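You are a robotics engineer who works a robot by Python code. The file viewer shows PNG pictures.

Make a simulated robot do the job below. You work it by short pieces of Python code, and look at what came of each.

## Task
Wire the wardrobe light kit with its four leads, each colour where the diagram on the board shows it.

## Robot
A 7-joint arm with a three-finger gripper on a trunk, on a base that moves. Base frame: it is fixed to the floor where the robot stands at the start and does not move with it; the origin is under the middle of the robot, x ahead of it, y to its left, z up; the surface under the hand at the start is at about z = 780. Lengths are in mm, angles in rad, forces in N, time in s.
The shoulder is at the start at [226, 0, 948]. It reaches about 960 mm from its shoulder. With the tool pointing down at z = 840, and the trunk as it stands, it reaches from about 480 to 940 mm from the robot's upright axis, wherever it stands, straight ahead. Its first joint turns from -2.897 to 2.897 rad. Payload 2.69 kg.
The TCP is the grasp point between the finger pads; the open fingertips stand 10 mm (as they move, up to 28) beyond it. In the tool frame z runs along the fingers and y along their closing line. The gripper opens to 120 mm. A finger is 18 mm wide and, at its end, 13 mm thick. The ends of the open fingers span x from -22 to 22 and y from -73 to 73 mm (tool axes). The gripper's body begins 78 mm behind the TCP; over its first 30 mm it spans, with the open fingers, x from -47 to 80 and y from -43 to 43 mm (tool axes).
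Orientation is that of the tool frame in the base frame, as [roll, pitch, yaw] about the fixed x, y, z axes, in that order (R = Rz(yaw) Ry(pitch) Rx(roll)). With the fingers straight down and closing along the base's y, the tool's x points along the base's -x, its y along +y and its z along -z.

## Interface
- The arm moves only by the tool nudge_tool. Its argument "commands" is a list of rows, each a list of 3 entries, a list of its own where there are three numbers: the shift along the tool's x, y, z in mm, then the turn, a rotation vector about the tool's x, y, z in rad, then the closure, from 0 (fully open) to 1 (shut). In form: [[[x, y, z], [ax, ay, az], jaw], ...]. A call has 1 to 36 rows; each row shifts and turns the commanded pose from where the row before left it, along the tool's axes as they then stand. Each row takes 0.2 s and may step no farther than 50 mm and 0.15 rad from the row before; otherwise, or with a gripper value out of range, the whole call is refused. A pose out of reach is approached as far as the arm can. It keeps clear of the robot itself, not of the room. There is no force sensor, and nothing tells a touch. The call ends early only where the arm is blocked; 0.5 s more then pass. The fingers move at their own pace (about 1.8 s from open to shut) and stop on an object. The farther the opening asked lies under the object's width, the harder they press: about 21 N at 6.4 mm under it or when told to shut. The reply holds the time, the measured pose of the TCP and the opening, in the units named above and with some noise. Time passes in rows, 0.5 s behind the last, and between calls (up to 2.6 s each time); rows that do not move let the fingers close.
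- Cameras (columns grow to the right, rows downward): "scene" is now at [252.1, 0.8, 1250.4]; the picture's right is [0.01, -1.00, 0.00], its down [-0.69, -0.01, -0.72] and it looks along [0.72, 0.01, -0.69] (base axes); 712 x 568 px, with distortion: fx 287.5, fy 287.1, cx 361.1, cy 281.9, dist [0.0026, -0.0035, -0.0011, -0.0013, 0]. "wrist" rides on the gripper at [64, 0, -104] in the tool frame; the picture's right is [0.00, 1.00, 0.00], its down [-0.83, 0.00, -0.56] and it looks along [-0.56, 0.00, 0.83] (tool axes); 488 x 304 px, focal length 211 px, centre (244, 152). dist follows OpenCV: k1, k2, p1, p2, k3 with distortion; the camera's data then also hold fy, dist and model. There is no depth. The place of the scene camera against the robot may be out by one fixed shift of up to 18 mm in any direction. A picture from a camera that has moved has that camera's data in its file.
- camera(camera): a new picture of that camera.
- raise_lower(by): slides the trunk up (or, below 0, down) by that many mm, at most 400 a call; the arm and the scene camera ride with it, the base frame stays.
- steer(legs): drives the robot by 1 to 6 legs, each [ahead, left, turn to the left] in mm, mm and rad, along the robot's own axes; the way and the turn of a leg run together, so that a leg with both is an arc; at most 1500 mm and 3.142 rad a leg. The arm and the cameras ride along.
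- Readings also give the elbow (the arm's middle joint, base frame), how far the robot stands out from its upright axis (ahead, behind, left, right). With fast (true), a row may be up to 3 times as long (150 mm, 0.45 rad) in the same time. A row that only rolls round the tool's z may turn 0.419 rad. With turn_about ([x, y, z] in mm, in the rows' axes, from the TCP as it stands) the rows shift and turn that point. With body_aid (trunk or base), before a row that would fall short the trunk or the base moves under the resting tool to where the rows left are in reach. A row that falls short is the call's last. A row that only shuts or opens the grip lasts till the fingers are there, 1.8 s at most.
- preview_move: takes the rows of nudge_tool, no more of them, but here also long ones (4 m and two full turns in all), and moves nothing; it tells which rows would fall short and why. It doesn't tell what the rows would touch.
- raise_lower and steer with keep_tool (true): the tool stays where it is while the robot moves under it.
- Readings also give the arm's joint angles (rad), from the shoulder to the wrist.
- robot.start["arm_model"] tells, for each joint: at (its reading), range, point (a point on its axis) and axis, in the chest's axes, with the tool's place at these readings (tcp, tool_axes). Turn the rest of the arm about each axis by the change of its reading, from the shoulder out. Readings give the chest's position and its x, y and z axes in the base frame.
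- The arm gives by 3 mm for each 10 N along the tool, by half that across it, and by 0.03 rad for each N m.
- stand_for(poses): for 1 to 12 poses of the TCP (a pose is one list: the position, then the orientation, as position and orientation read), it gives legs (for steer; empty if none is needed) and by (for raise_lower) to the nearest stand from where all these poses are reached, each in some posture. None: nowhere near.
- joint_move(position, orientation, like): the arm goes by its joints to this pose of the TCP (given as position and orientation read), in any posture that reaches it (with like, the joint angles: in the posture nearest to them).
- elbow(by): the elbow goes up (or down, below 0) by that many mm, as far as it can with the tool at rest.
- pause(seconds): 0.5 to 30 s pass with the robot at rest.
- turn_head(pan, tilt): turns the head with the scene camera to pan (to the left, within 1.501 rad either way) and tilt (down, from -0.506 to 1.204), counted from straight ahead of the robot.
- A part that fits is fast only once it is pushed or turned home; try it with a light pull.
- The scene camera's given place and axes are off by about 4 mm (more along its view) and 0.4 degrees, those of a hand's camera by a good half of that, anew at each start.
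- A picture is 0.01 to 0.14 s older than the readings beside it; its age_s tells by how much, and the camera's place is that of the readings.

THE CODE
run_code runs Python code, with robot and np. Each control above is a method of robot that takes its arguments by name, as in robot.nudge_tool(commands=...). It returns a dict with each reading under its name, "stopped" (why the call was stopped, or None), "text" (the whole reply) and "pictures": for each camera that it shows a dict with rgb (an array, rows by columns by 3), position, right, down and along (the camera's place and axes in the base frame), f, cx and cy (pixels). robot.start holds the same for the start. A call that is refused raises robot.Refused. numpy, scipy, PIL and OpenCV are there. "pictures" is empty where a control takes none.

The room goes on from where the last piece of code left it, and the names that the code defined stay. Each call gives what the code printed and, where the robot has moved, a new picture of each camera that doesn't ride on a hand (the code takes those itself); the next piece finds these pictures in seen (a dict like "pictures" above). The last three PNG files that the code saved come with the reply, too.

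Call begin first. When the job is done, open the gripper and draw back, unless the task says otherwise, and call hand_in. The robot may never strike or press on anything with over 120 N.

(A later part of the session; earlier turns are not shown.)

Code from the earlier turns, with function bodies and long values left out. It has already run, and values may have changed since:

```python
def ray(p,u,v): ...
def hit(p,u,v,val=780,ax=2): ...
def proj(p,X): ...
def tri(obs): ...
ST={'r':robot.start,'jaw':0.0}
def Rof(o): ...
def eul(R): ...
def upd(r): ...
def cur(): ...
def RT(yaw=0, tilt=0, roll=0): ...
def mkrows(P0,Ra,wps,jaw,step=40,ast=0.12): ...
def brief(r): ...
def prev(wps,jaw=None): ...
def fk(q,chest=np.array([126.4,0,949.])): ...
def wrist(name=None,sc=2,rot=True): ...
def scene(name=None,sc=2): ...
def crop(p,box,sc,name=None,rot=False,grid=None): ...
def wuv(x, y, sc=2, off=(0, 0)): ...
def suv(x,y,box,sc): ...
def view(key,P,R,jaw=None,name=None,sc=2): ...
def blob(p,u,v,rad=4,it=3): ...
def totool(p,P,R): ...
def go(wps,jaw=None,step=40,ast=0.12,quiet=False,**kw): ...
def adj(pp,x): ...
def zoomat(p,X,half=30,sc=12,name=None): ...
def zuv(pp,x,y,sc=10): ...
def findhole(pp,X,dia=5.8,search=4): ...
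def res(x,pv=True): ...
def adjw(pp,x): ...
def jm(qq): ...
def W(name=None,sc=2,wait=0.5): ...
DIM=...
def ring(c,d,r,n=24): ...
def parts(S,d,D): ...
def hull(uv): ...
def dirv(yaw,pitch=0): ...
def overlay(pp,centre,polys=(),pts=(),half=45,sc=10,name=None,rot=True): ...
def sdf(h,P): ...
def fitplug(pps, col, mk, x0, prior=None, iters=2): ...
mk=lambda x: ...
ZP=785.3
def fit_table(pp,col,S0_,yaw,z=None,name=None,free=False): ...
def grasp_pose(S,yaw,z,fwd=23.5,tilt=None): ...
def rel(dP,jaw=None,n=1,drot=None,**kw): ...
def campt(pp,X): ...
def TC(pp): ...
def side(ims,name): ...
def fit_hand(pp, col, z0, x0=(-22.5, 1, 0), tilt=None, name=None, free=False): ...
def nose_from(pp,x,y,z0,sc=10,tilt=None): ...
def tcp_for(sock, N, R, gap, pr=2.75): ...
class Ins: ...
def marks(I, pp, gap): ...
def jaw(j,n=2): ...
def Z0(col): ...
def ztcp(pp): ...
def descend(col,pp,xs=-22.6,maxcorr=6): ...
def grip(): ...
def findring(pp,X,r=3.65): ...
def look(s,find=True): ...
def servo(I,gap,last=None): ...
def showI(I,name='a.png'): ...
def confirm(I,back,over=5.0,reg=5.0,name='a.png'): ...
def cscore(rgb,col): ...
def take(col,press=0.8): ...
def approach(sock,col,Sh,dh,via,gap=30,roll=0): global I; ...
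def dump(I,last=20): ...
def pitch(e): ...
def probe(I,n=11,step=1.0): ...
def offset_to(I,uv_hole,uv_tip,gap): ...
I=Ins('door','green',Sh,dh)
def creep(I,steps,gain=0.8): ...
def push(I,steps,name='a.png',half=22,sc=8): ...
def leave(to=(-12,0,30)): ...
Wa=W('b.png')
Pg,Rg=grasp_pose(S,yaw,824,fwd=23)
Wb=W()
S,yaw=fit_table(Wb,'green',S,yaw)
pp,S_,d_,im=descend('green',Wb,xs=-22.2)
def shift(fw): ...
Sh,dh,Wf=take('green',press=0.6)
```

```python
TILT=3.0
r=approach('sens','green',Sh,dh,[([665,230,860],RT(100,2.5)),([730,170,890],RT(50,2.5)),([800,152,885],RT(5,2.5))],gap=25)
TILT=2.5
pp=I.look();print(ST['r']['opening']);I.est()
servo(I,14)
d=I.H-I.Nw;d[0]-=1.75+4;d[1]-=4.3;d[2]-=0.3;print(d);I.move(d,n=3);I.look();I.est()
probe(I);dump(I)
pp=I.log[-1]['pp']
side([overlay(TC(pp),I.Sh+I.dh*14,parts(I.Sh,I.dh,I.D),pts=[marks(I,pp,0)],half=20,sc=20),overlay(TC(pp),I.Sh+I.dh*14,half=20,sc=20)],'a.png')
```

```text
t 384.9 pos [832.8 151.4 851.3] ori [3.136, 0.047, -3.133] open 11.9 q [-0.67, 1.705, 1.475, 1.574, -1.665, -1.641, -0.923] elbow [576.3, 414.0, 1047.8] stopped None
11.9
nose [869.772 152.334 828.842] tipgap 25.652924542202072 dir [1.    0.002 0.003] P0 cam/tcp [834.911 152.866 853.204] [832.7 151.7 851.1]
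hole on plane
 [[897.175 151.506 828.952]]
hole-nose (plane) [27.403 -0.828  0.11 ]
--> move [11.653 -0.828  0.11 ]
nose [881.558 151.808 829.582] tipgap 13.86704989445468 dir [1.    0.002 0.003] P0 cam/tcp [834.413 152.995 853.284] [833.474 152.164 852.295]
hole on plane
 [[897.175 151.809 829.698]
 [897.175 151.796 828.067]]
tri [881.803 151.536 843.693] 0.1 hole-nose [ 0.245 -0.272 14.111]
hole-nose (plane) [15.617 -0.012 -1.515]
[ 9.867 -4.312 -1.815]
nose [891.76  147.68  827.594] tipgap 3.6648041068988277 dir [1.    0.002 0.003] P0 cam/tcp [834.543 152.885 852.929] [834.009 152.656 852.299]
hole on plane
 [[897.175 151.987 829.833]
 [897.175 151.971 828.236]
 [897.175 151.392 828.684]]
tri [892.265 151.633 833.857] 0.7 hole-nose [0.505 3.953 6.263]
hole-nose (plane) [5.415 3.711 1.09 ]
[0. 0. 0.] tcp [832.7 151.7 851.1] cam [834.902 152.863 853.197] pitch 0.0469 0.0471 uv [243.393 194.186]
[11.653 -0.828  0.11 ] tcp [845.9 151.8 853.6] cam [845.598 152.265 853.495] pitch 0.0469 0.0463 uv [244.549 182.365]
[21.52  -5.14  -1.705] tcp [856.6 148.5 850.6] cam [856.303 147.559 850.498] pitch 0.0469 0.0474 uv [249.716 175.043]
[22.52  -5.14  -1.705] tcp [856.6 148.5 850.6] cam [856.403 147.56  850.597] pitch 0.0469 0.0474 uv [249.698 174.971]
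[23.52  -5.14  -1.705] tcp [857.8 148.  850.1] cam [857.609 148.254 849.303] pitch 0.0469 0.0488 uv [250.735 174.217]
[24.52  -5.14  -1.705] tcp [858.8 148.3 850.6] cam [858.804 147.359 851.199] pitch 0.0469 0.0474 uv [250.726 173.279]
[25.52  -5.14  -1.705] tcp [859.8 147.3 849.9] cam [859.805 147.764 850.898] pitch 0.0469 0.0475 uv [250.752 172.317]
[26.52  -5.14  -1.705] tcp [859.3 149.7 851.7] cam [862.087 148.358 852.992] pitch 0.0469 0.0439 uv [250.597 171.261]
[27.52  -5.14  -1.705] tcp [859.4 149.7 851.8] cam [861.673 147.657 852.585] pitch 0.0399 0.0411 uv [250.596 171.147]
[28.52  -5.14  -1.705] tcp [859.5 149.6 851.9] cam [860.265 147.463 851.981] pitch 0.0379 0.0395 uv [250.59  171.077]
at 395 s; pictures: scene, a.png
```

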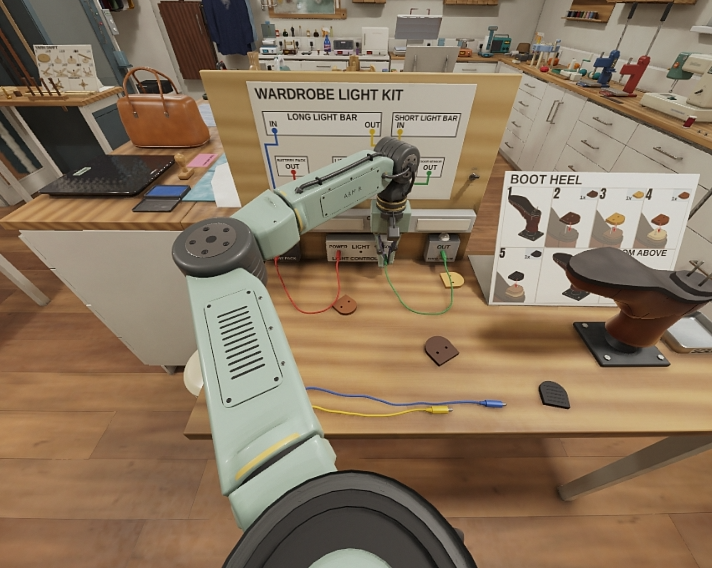

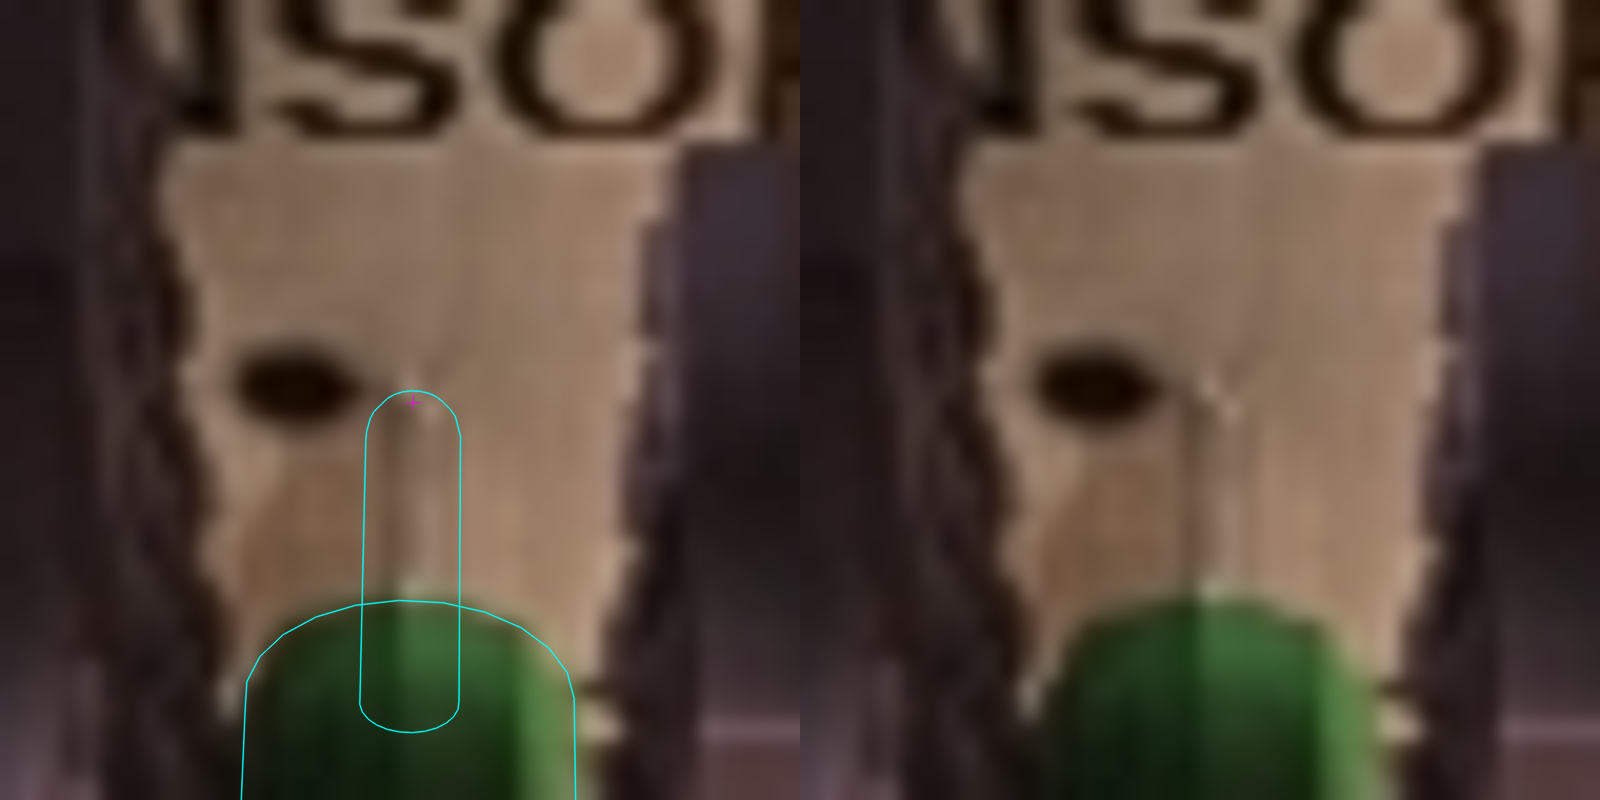

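```python
um=proj(TC(pp),marks(I,pp,0));I.uvtip=um+[-0.05,-0.3];I.xc=26.2
d=offset_to(I,[250.6,171.25],I.uvtip,0);print(um,d)
I.move(np.array([-7.3,0,0]),n=3)
I.move(np.array([0.7,d[1],d[2]+0.7]),n=3);I.look();print(offset_to(I,I.log[-1]['uv'],I.uvtip,I.xc-I.c[0]))
creep(I,[1.0,1.0],gain=0.6)
dump(I,4)
pp=I.log[-1]['pp']
side([overlay(TC(pp),I.Sh+I.dh*14,parts(I.Sh,I.dh,I.D),pts=[marks(I,pp,I.xc-I.c[0])],half=20,sc=20),overlay(TC(pp),I.Sh+I.dh*14,half=20,sc=20)],'a.png')
```

```text
[244.818 170.382] [0.    4.302 1.283]
[ 4.28  -0.48  -0.641]
offset [ 3.28   0.571 -0.42 ]
offset [2.28  0.61  0.135]
[28.52  -5.14  -1.705] tcp [859.5 149.6 851.9] cam [860.265 147.463 851.981] pitch 0.0379 0.0395 uv [250.59  171.077]
[21.92  -0.838  0.277] tcp [856.  153.6 852.4] cam [856.198 152.857 851.896] pitch 0.0479 0.0465 uv [244.055 173.775]
[22.92  -1.126 -0.107] tcp [855.5 151.  851.8] cam [858.403 151.557 853.299] pitch 0.0479 0.0474 uv [245.464 172.992]
[23.92  -0.783 -0.36 ] tcp [858.6 151.4 851.7] cam [859.804 151.458 850.799] pitch 0.0479 0.0473 uv [245.544 172.497]
at 400 s; pictures: scene, a.png
```

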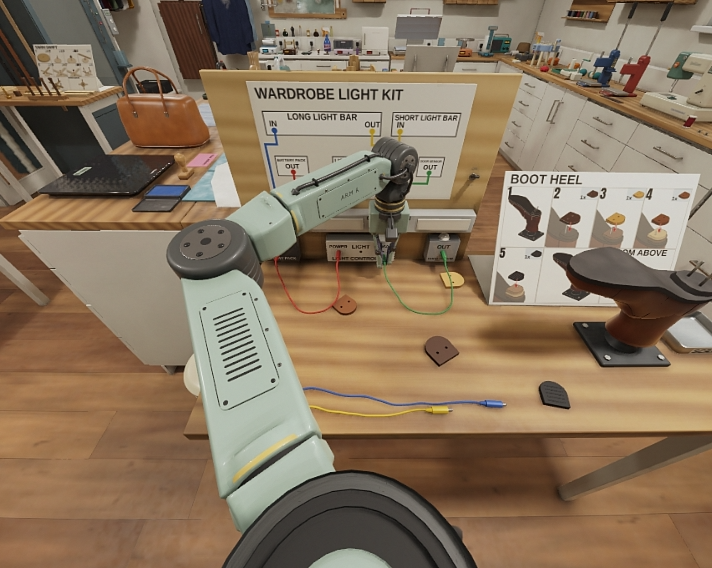

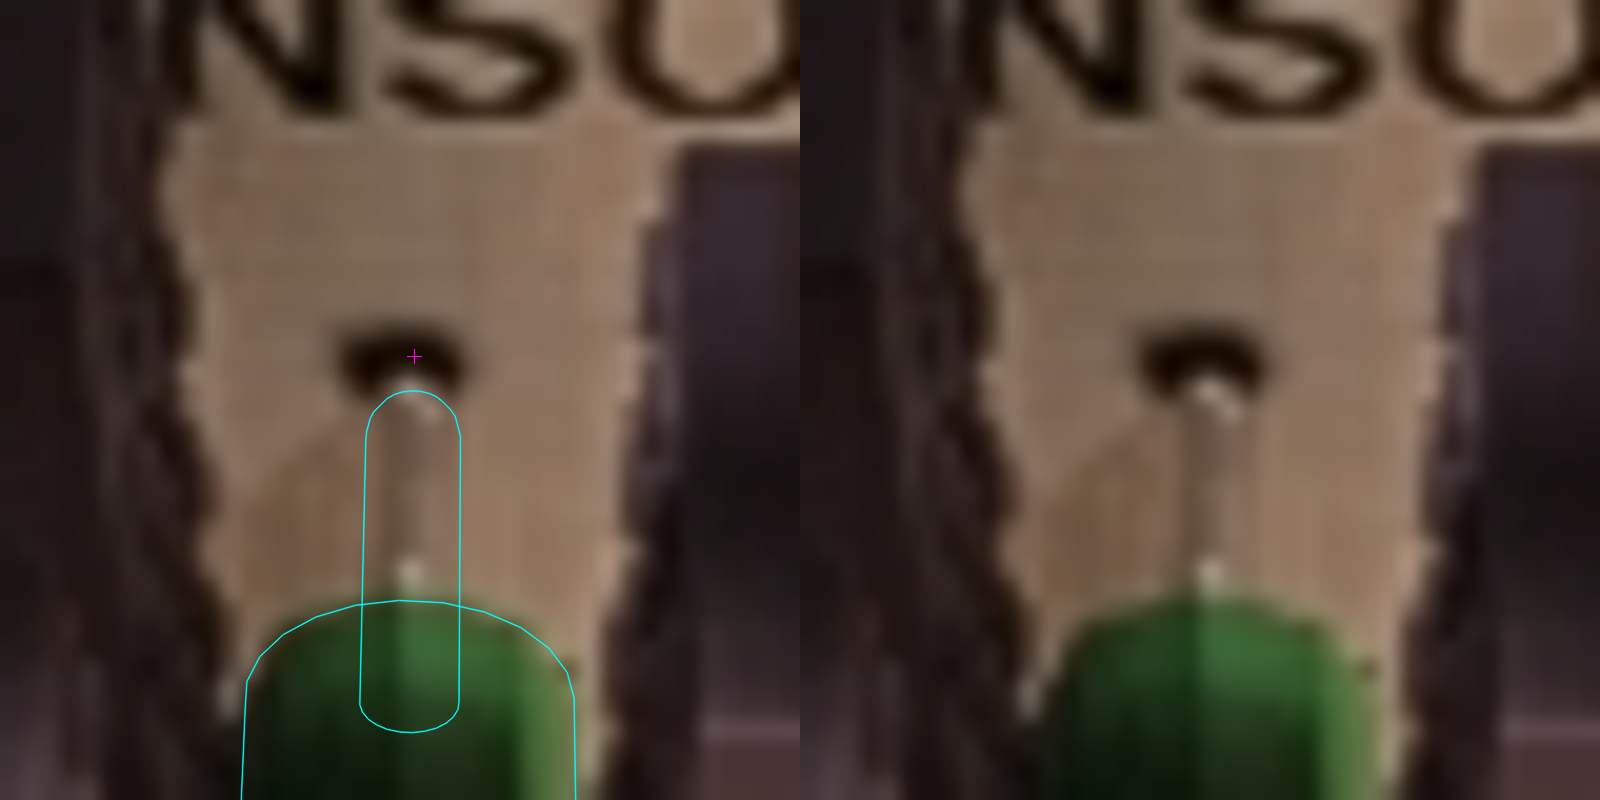

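```python
push(I,[[1.0,0.5,-0.55],1.2,1.5,1.5,1.5])
```

```text
[24.92  -0.283 -0.91 ] tcp [857.9 152.4 851.4] cam [859.205 152.858 851.399] pitch 0.0479 0.0478 uv None
[26.12  -0.283 -0.91 ] tcp [859.  152.5 851.4] cam [860.603 152.759 852.098] pitch 0.0479 0.0475 uv None
[27.62  -0.283 -0.91 ] tcp [861.9 152.6 850.5] cam [862.405 153.653 851.801] pitch 0.0480 0.0480 uv None
[29.12  -0.283 -0.91 ] tcp [863.3 151.4 851.5] cam [862.588 152.638 851.296] pitch 0.0470 0.0451 uv None
[30.62  -0.283 -0.91 ] tcp [864.4 152.1 851.5] cam [865.284 152.234 850.995] pitch 0.0460 0.0449 uv None
at 406 s; pictures: scene, a.png
```

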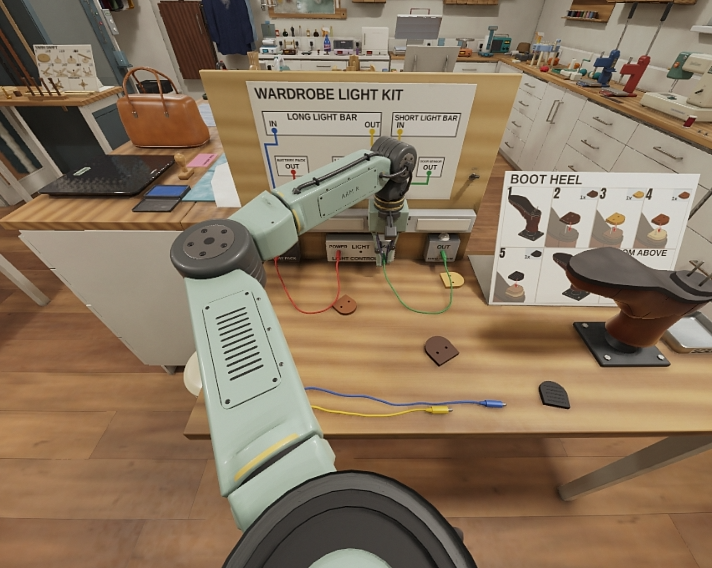

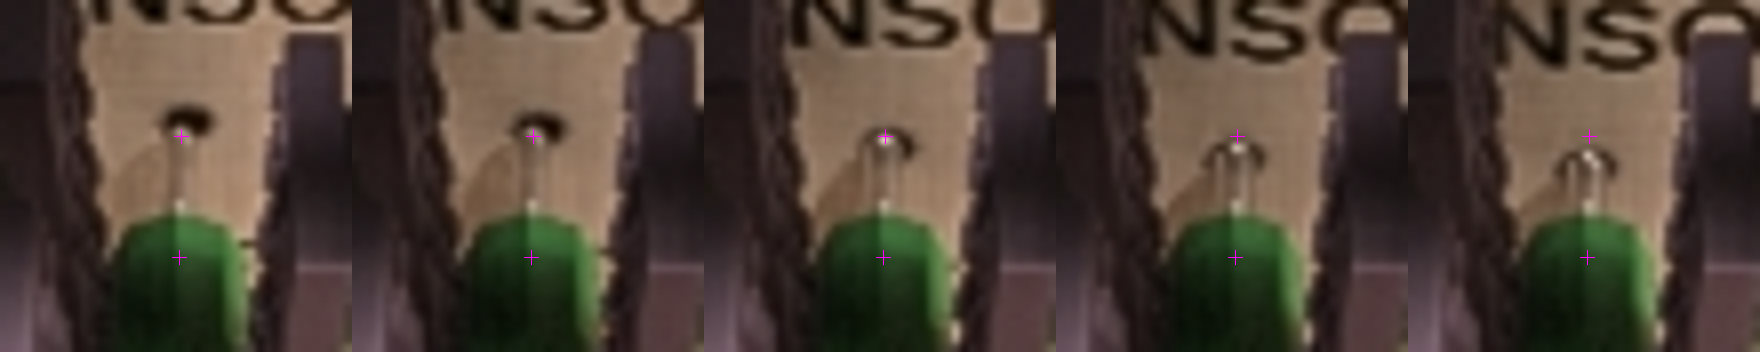

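```python
push(I,[[2.5,0,-0.2],[2.5,0,-0.1],2.5,2,2,1.5,1.2,1.2],sc=5)
```

```text
[33.12  -0.283 -1.11 ] tcp [865.7 151.8 852.3] cam [865.9   153.258 851.098] pitch 0.0459 0.0472 uv None
[35.62  -0.283 -1.21 ] tcp [868.4 153.  851.6] cam [868.696 151.753 852.096] pitch 0.0469 0.0462 uv None
[38.12  -0.283 -1.21 ] tcp [868.  152.1 851.9] cam [870.076 151.469 852.685] pitch 0.0429 0.0417 uv None
[40.12  -0.283 -1.21 ] tcp [869.8 152.2 851.1] cam [871.26  152.063 851.878] pitch 0.0390 0.0388 uv None
[42.12  -0.283 -1.21 ] tcp [873.5 151.7 850.8] cam [874.97  153.152 853.885] pitch 0.0409 0.0406 uv None
[43.62  -0.283 -1.21 ] tcp [873.7 151.8 850.9] cam [875.957 152.242 853.181] pitch 0.0390 0.0386 uv None
[44.82  -0.283 -1.21 ] tcp [873.7 151.9 850.9] cam [876.053 152.437 853.28 ] pitch 0.0400 0.0380 uv None
[46.02  -0.283 -1.21 ] tcp [873.8 151.9 850.9] cam [876.052 152.436 853.279] pitch 0.0400 0.0377 uv None
at 415 s; pictures: scene, a.png
```

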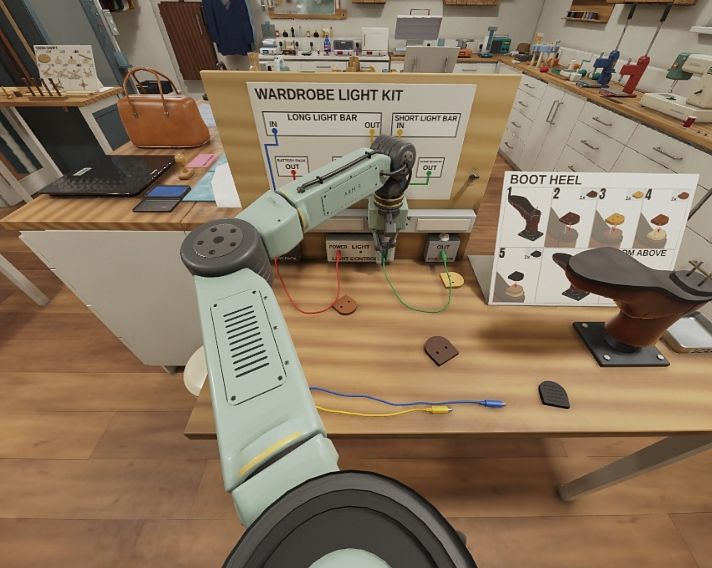

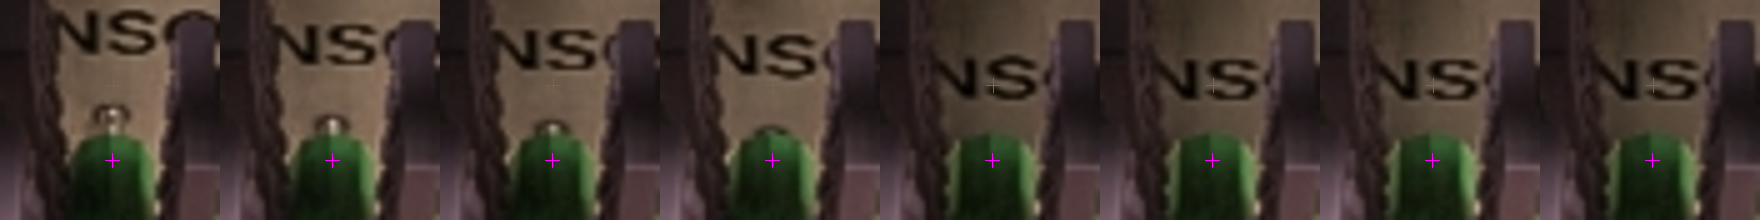

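```python
L=confirm(I,5.6,over=5.5)
leave()
r=go([([740,120,910],RT(-20,2.5)),([560,40,890],RT(-90,2.5)),([520,15,850],RT(-90,2.5))],jaw=0.78)
Wa=W('b.png')
```

```text
opening 11.9
[874.7 152.4 851. ] [ 0.042  0.004 -0.999]
[870.7 152.  851.2] [ 0.044  0.003 -0.999]
[870.7 152.  851.1] [ 0.044  0.003 -0.999]
[871.1 152.  851.4] [ 0.034  0.006 -0.999]
[870.7 152.  851. ] [ 0.048  0.006 -0.999]
[870.6 152.1 850.9] [ 0.051  0.001 -0.999]
t 431.6 pos [518.1  14.8 848. ] ori [3.138, 0.042, 1.568] open 26.3 q [-0.529, 1.641, 1.318, 2.412, -1.791, -1.646, -0.332] elbow [601.2, 372.7, 1035.6] stopped None
at 432 s; pictures: scene, a.png, b.png
```

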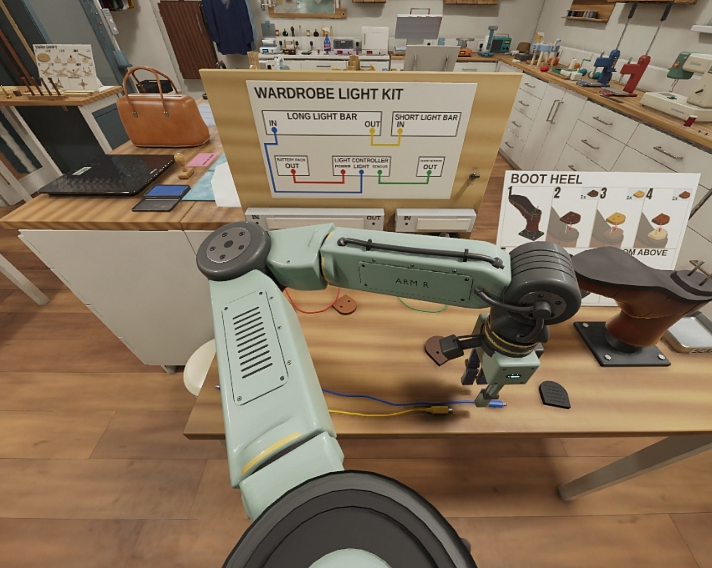

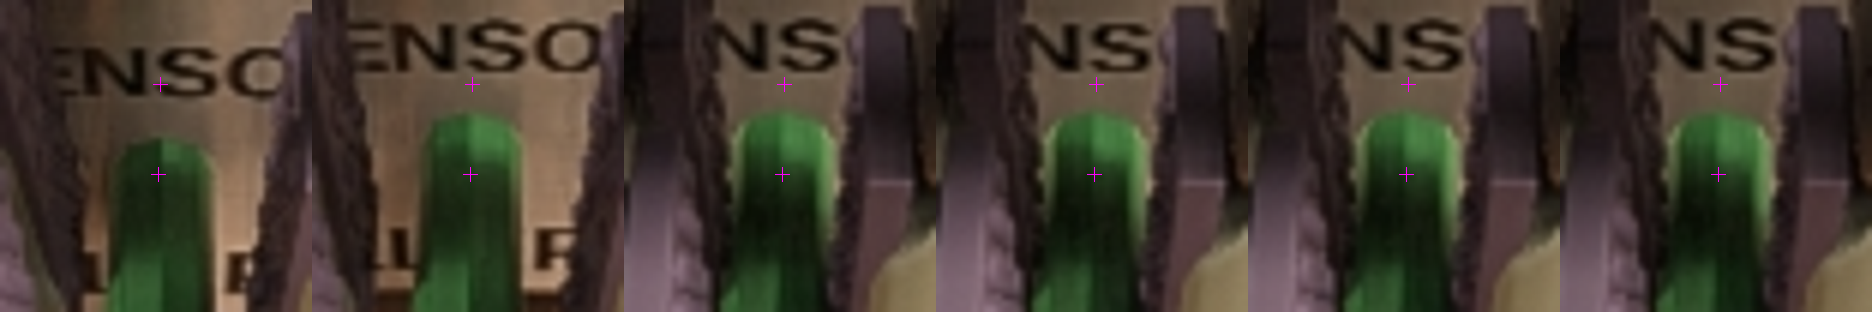

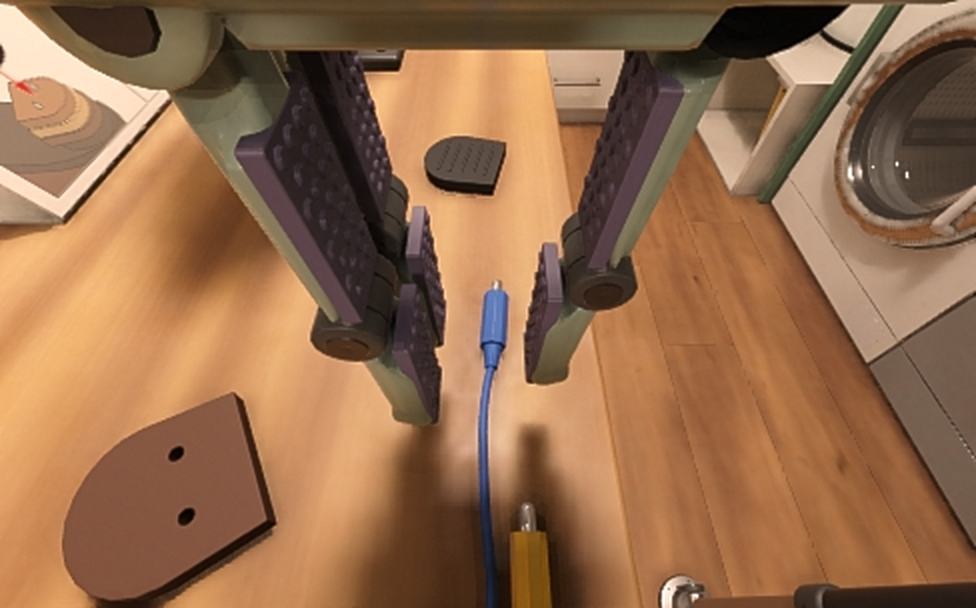

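```python
DIM['blue']=dict(DIM['red']);DIM['yellow']=dict(DIM['red'])
S,yaw=fit_table(Wa,'blue',hit(Wa,*wuv(496,296),ZP),-92,name='b.png')
ST['jaw']=0.83
r=go([grasp_pose(S,yaw,824,fwd=23)],step=10)
Wb=W();S,yaw=fit_table(Wb,'blue',S,yaw,free=True)
pp,S_,d_,im=descend('blue',Wb,xs=-21.8)
side([im,overlay(TC(pp),S_-d_*12,half=80,sc=5)],'a.png')
```

```text
fit [513.933 -40.114 -94.145] rms 0.092 shoulder in tool [-52.163  -4.462  65.2  ] dir [-0.997 -0.072  0.043]
t 433.5 pos [516.  -18.  826.5] ori [-3.14, 0.045, 1.501] open 20.2 q [-0.429, 1.62, 1.412, 2.37, -1.707, -1.604, -0.309] elbow [619.3, 337.9, 1030.7] stopped None
fit [514.193 -39.565 -94.257  26.856   5.78 ] rms 0.087 shoulder in tool [-19.464  -0.095  41.818] dir [-0.999 -0.004  0.045]
hand fit [-20.576  -0.643  -0.163] rms 0.091 S [-20.576  -0.643  41.251] uv [244.52  140.712] [244.732 106.918]
corr [ -1.018   0.538 -13.897] dyaw -0.16355710326821285
hand fit [-20.067  -0.522  -0.063] rms 0.125 S [-20.067  -0.522  24.331] uv [244.777 152.463] [244.966 116.426]
  z 811.08 v 152.46
hand fit [-20.754  -0.476  -0.006] rms 0.123 S [-20.754  -0.476  24.361] uv [244.84  153.256] [244.992 117.43 ]
  z 809.73 v 153.26
hand fit [-21.514  -0.445  -0.058] rms 0.117 S [-21.514  -0.445  24.395] uv [244.881 154.128] [245.078 118.532]
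  z 809.08 v 154.13
hand fit [-21.601   0.023  -0.116] rms 0.109 S [-21.601   0.023  24.398] uv [245.548 154.226] [245.872 118.657]
  z 809.11 v 154.23
at 438 s; pictures: scene, b.png, a.png
```

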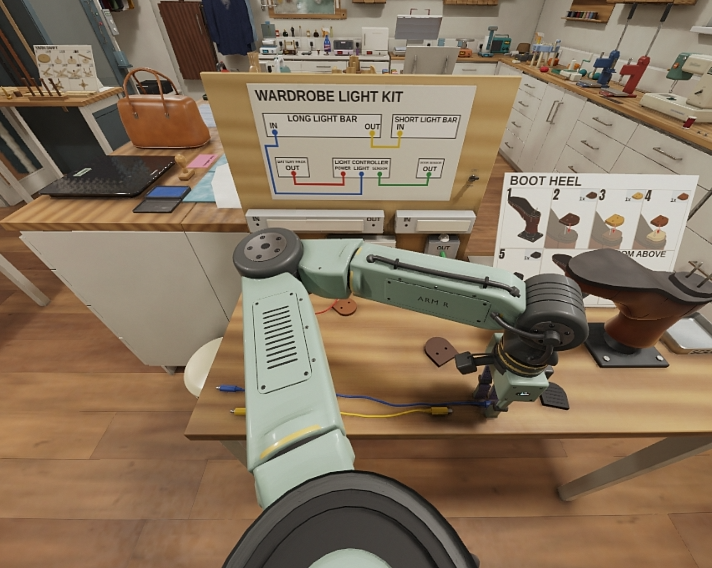

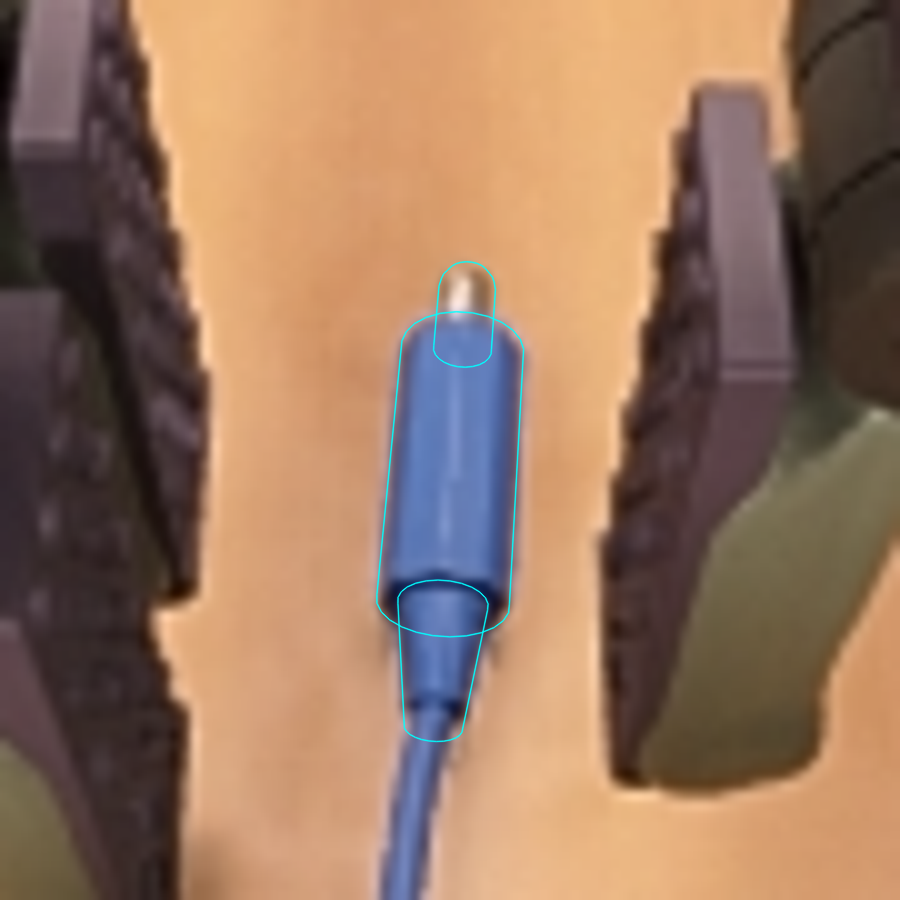

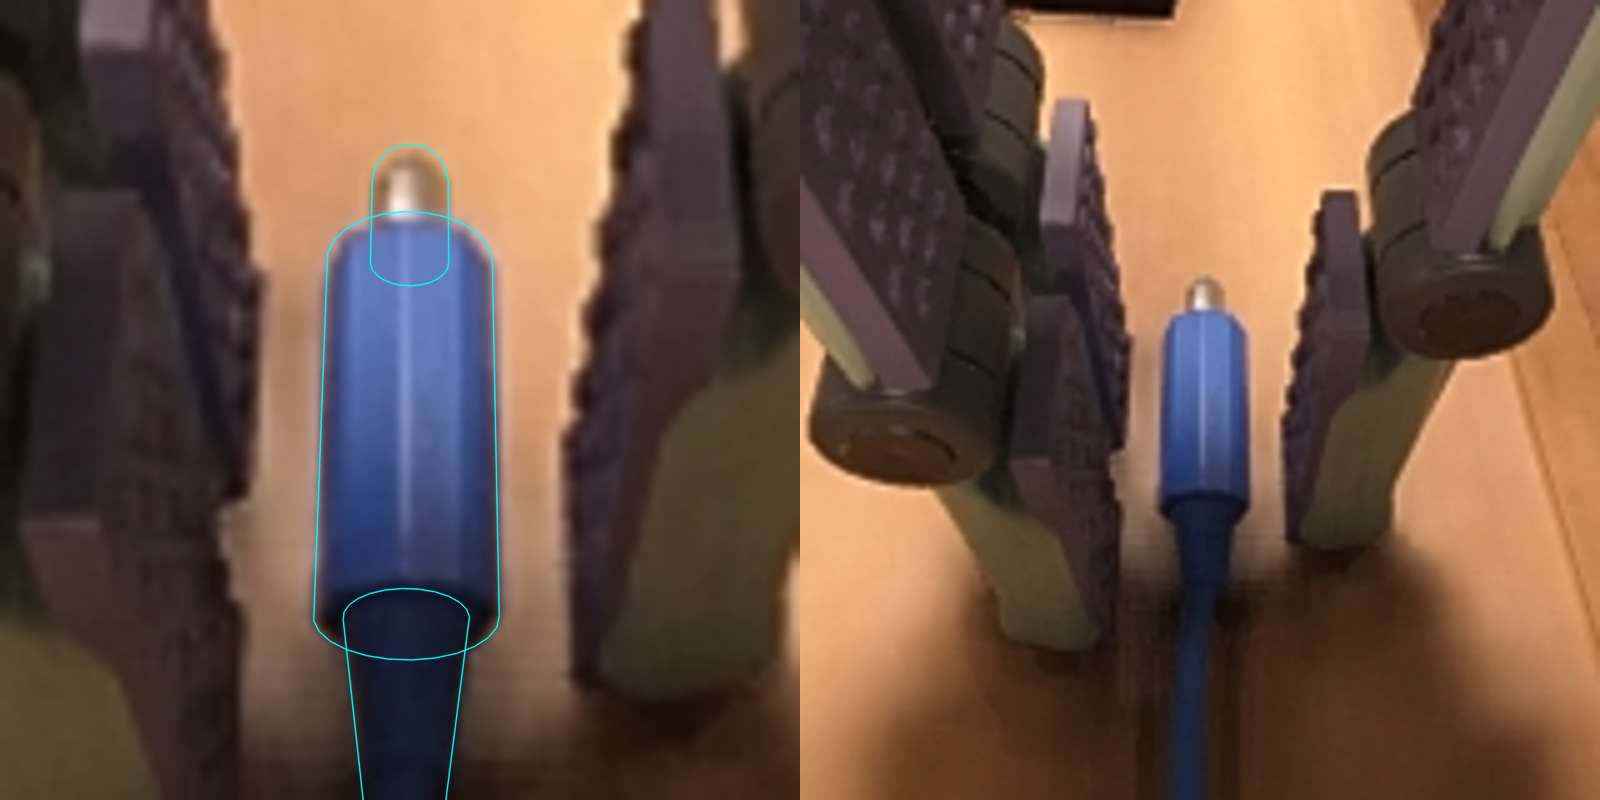

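```python
Sh,dh,Wf=take('blue',press=0.7)
```

```text
opening 12.0
12.0 808.1747618292213
12.0
hand fit [-21.92    0.395   0.834] rms 0.258 S [-21.92    0.395  24.412] uv [246.075 154.592] [245.73  119.123]
hand fit [-22.019   0.845   0.989] rms 0.269 S [-22.019   0.845  24.417] uv [246.714 154.704] [246.327 119.266]
at 443 s; pictures: scene, a.png, b.png
```

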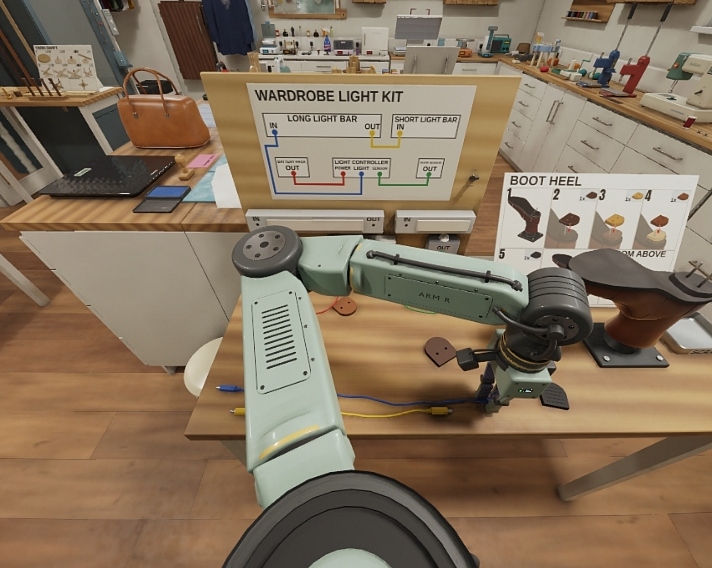

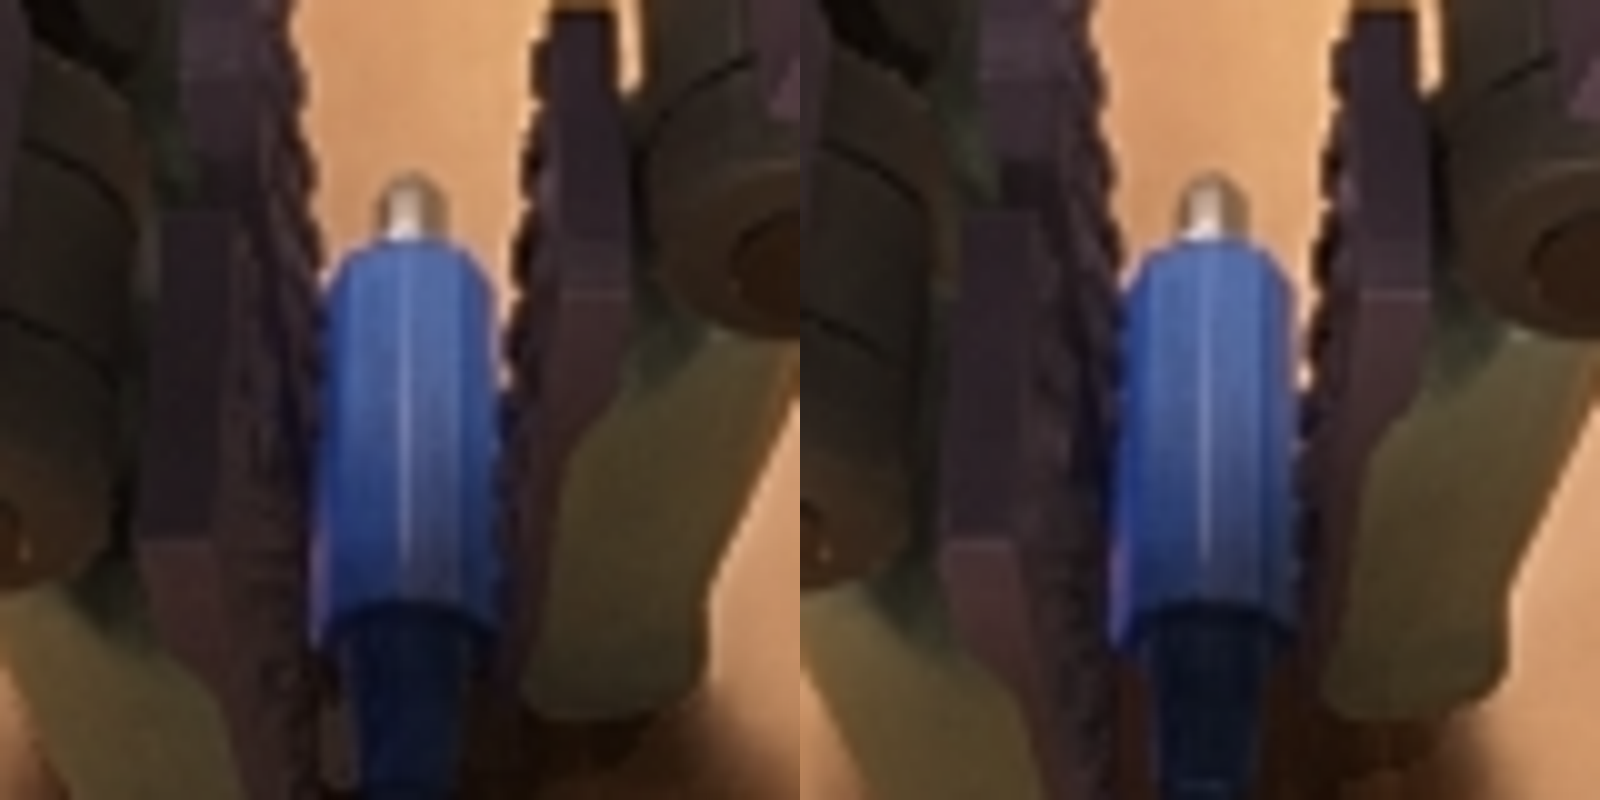

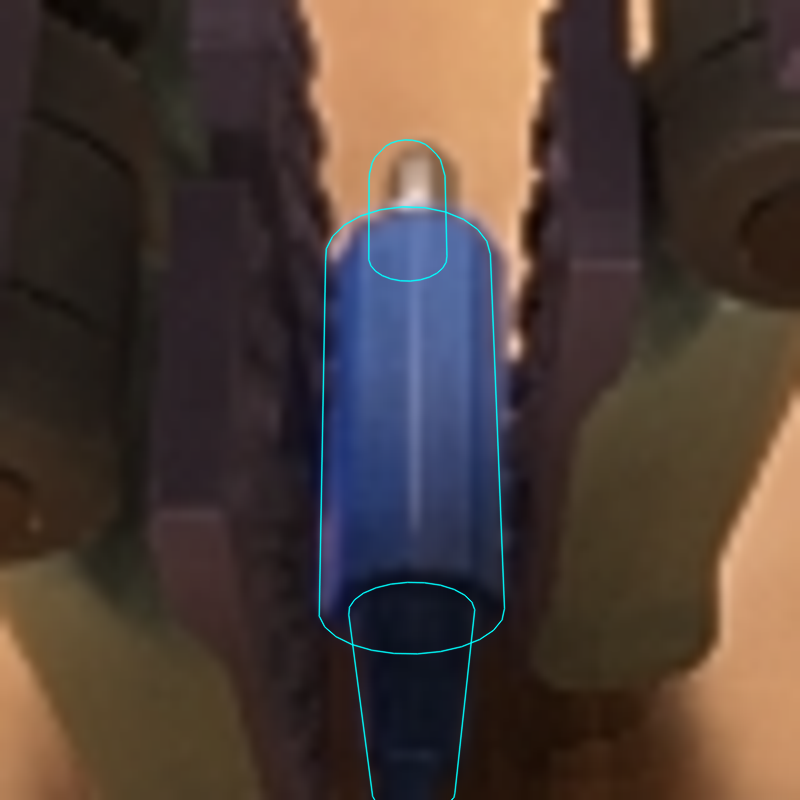

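```python
t_=np.radians(2.5);dh=np.array([-np.cos(t_),0,np.sin(t_)]);Sh=np.array([-21.9,0.0,24.41])
TILT=3.0
r=approach('light','blue',Sh,dh,[([530,20,880],None),([600,120,960],RT(-80,2.5)),([720,200,950],RT(-30,2.5)),([800,210,890],RT(0,2.5))],gap=25)
TILT=2.5
pp=I.look();print(ST['r']['opening']);I.est()
if r['ok']:
    servo(I,14);servo(I,8);servo(I,4.5);showI(I)
```

```text
t 452.2 pos [841.1 208.2 851.2] ori [-3.137, 0.055, 3.133] open 12.0 q [-0.777, 1.735, 1.525, 1.573, -1.698, -1.574, -0.794] elbow [554.3, 444.6, 1062.8] stopped None
12.0
nose [871.621 207.728 829.201] tipgap 22.96329250114752 dir [ 1.    -0.009  0.011] P0 cam/tcp [841.351 207.98  853.106] [841.  208.2 851.5]
hole on plane
 [[897.334 209.361 829.24 ]]
hole-nose (plane) [25.713  1.633  0.039]
--> move [8.963 1.633 0.039]
nose [880.737 209.729 829.251] tipgap 13.846903133977548 dir [ 1.    -0.009  0.011] P0 cam/tcp [841.768 208.599 852.769] [840.868 208.284 851.831]
hole on plane
 [[897.334 209.741 829.407]
 [897.334 210.031 829.157]]
tri [895.233 209.869 831.366] 0.2 hole-nose [14.496  0.14   2.115]
hole-nose (plane) [16.597  0.303 -0.094]
--> move [ 5.847  0.303 -0.094]
nose [886.515 210.291 828.955] tipgap 8.06903609294352 dir [ 1.    -0.009  0.011] P0 cam/tcp [841.518 208.882 852.518] [840.976 208.544 851.672]
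hole on plane
 [[897.334 209.998 829.142]
 [897.334 210.288 828.886]
 [897.334 209.909 829.037]]
tri [896.282 210.061 830.097] 0.3 hole-nose [ 9.767 -0.23   1.142]
hole-nose (plane) [10.819 -0.382  0.082]
--> move [ 3.569 -0.382  0.082]
nose [890.21  209.872 829.006] tipgap 4.373938494926961 dir [ 1.    -0.009  0.012] P0 cam/tcp [841.855 208.775 852.324] [840.887 208.57  851.797]
hole on plane
 [[897.334 209.963 829.233]
 [897.334 210.253 828.985]
 [897.334 209.874 829.143]
 [897.334 210.031 829.299]]
tri [897.573 210.031 828.915] 0.3 hole-nose [ 7.363  0.159 -0.091]
hole-nose (plane) [7.124 0.159 0.293]
at 457 s; pictures: scene, a.png
```

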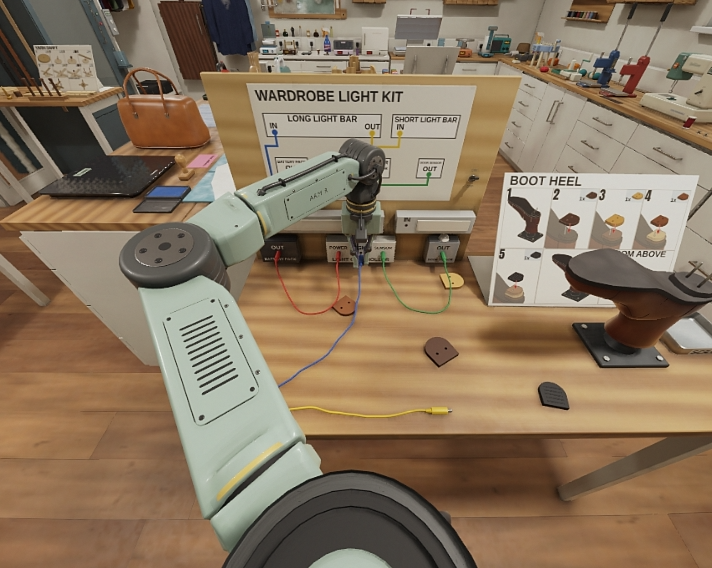

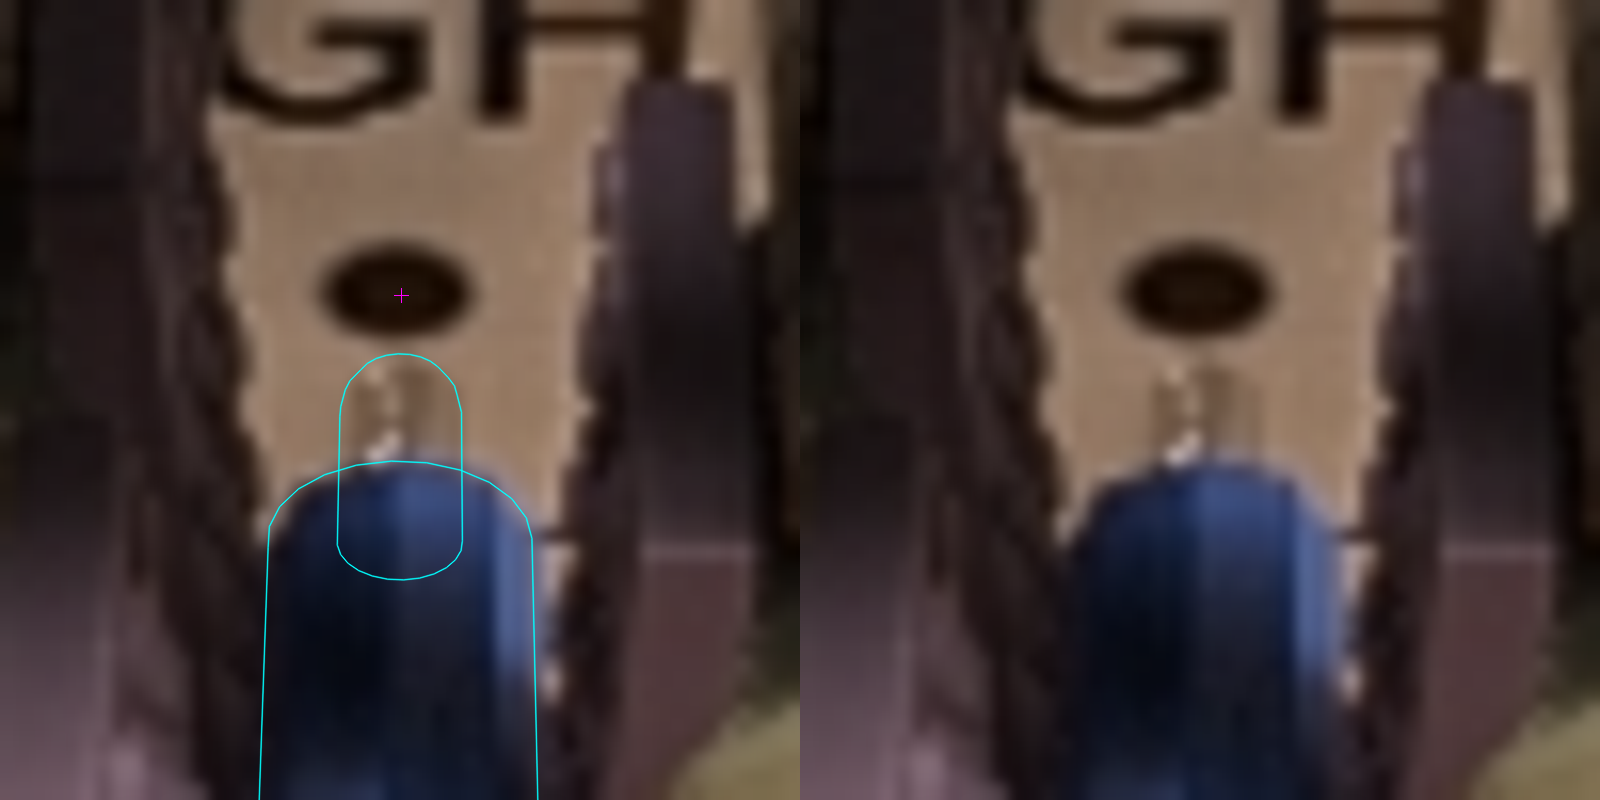

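```python
push(I,[[2,0.25,-0.1],[2,0,-0.1],2,2,2])
```

```text
[20.379  1.803 -0.073] tcp [859.7 210.7 852.5] cam [862.409 210.181 853.348] pitch 0.0549 0.0534 uv None
[22.379  1.803 -0.173] tcp [863.4 210.3 854.2] cam [863.121 211.288 853.652] pitch 0.0549 0.0557 uv None
[24.379  1.803 -0.173] tcp [864.8 210.8 853.3] cam [865.103 210.673 853.146] pitch 0.0549 0.0519 uv None
[26.379  1.803 -0.173] tcp [866.  210.1 851.9] cam [866.113 210.674 852.651] pitch 0.0530 0.0542 uv None
[28.379  1.803 -0.173] tcp [867.6 211.2 852.7] cam [869.194 210.278 852.842] pitch 0.0490 0.0499 uv None
at 463 s; pictures: scene, a.png
```

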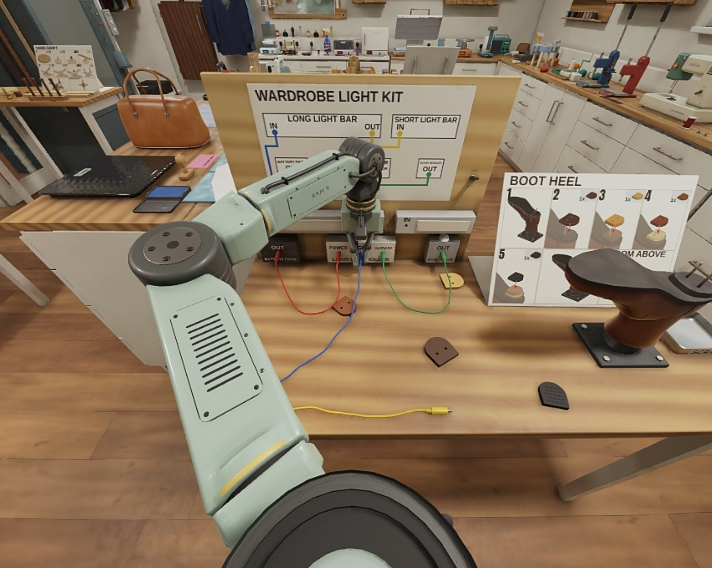

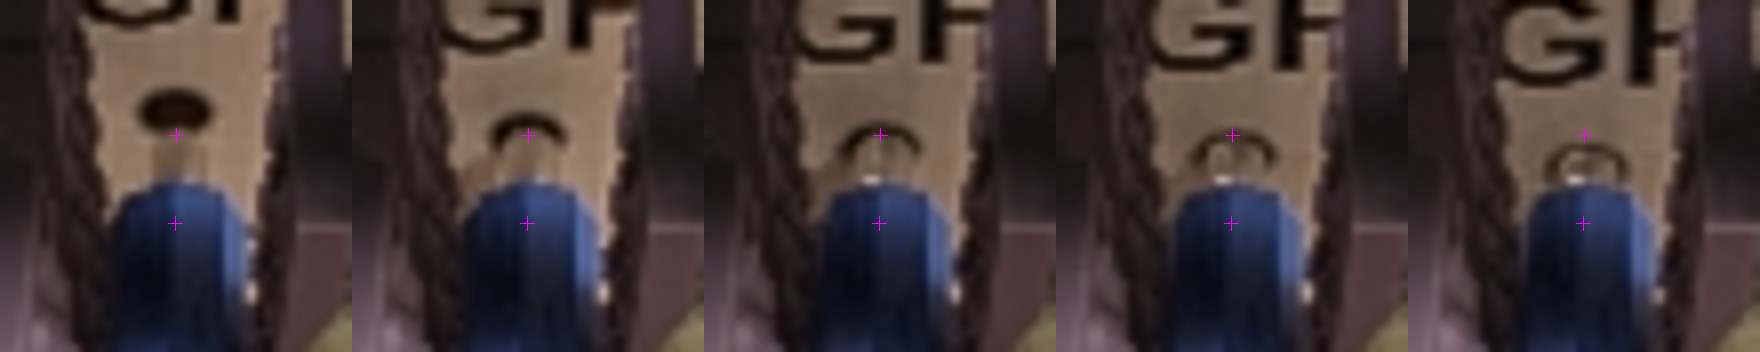

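```python
push(I,[[2,0,-0.3],[2,0,-0.1],2,1.5,1.5,1.2],sc=7)
```

```text
[30.379  1.803 -0.473] tcp [868.2 211.3 852.6] cam [869.2   211.88  852.644] pitch 0.0490 0.0512 uv None
[32.379  1.803 -0.573] tcp [870.7 211.5 853.3] cam [871.159 211.187 853.224] pitch 0.0450 0.0426 uv None
[34.379  1.803 -0.573] tcp [872.9 210.8 851.5] cam [874.685 210.493 853.034] pitch 0.0470 0.0477 uv None
[35.879  1.803 -0.573] tcp [873.4 210.8 851.5] cam [875.087 210.394 853.035] pitch 0.0490 0.0480 uv None
[37.379  1.803 -0.573] tcp [872.9 209.7 851.4] cam [874.867 209.894 853.126] pitch 0.0440 0.0437 uv None
[38.579  1.803 -0.573] tcp [872.9 209.7 851.4] cam [874.87  209.892 853.128] pitch 0.0440 0.0439 uv None
at 470 s; pictures: scene, a.png
```

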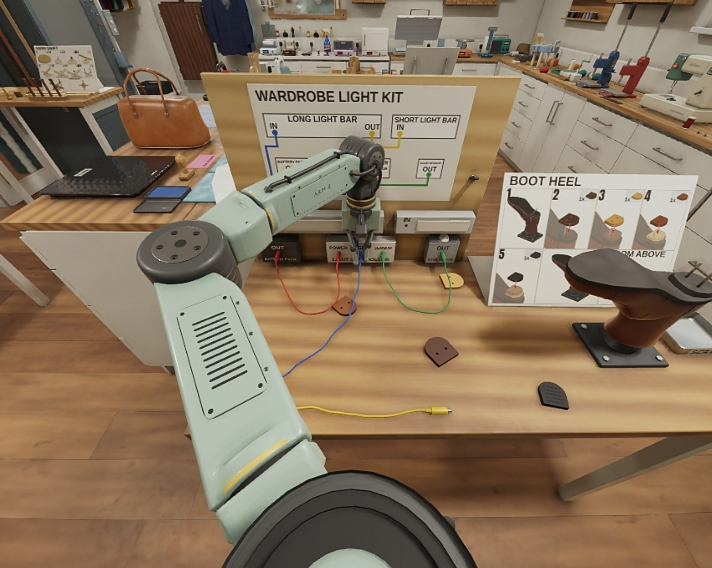

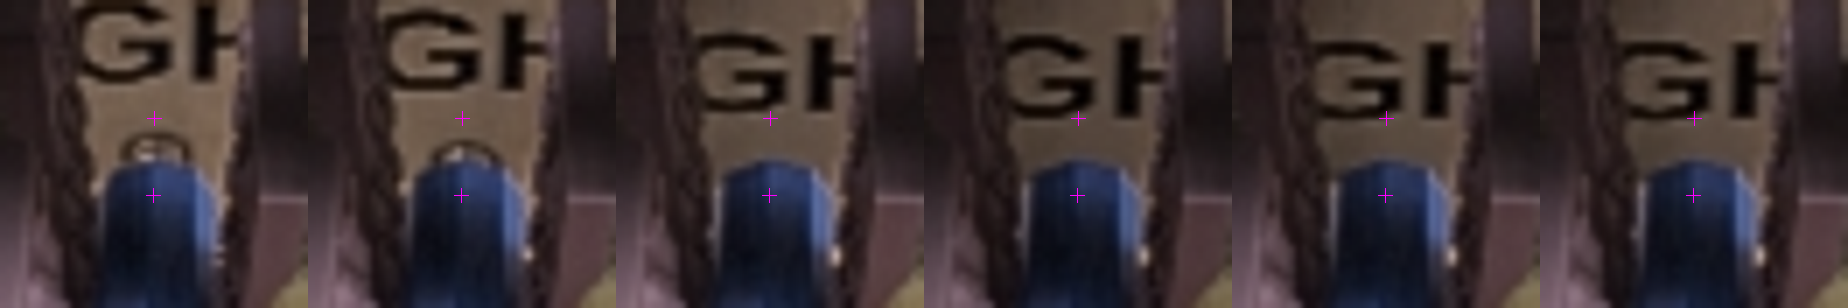

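```python
L=confirm(I,5.8,over=6.5)
leave()
r=go([([760,260,920],RT(20,2.5)),([600,400,900],RT(85,2.5)),([550,425,855],RT(90,2.5))],jaw=0.75)
Wa=W('b.png')
```

```text
opening 12.0
[872.4 210.7 852.8] [ 0.054 -0.002 -0.999]
[868.2 210.4 852.6] [ 0.055 -0.001 -0.998]
[868.3 210.6 852.6] [ 0.055 -0.001 -0.998]
[869.1 211.2 852. ] [ 0.038 -0.005 -0.999]
[868.7 211.2 851.6] [ 0.056 -0.001 -0.998]
[867.6 210.4 851.6] [ 0.058 -0.003 -0.998]
t 486.3 pos [548.3 425.4 856.9] ori [-3.141, 0.039, -1.566] open 29.6 q [-1.833, 1.798, 1.374, 2.335, -1.836, -1.571, -2.096] elbow [218.9, 565.7, 1085.1] stopped None
at 487 s; pictures: scene, a.png, b.png
```

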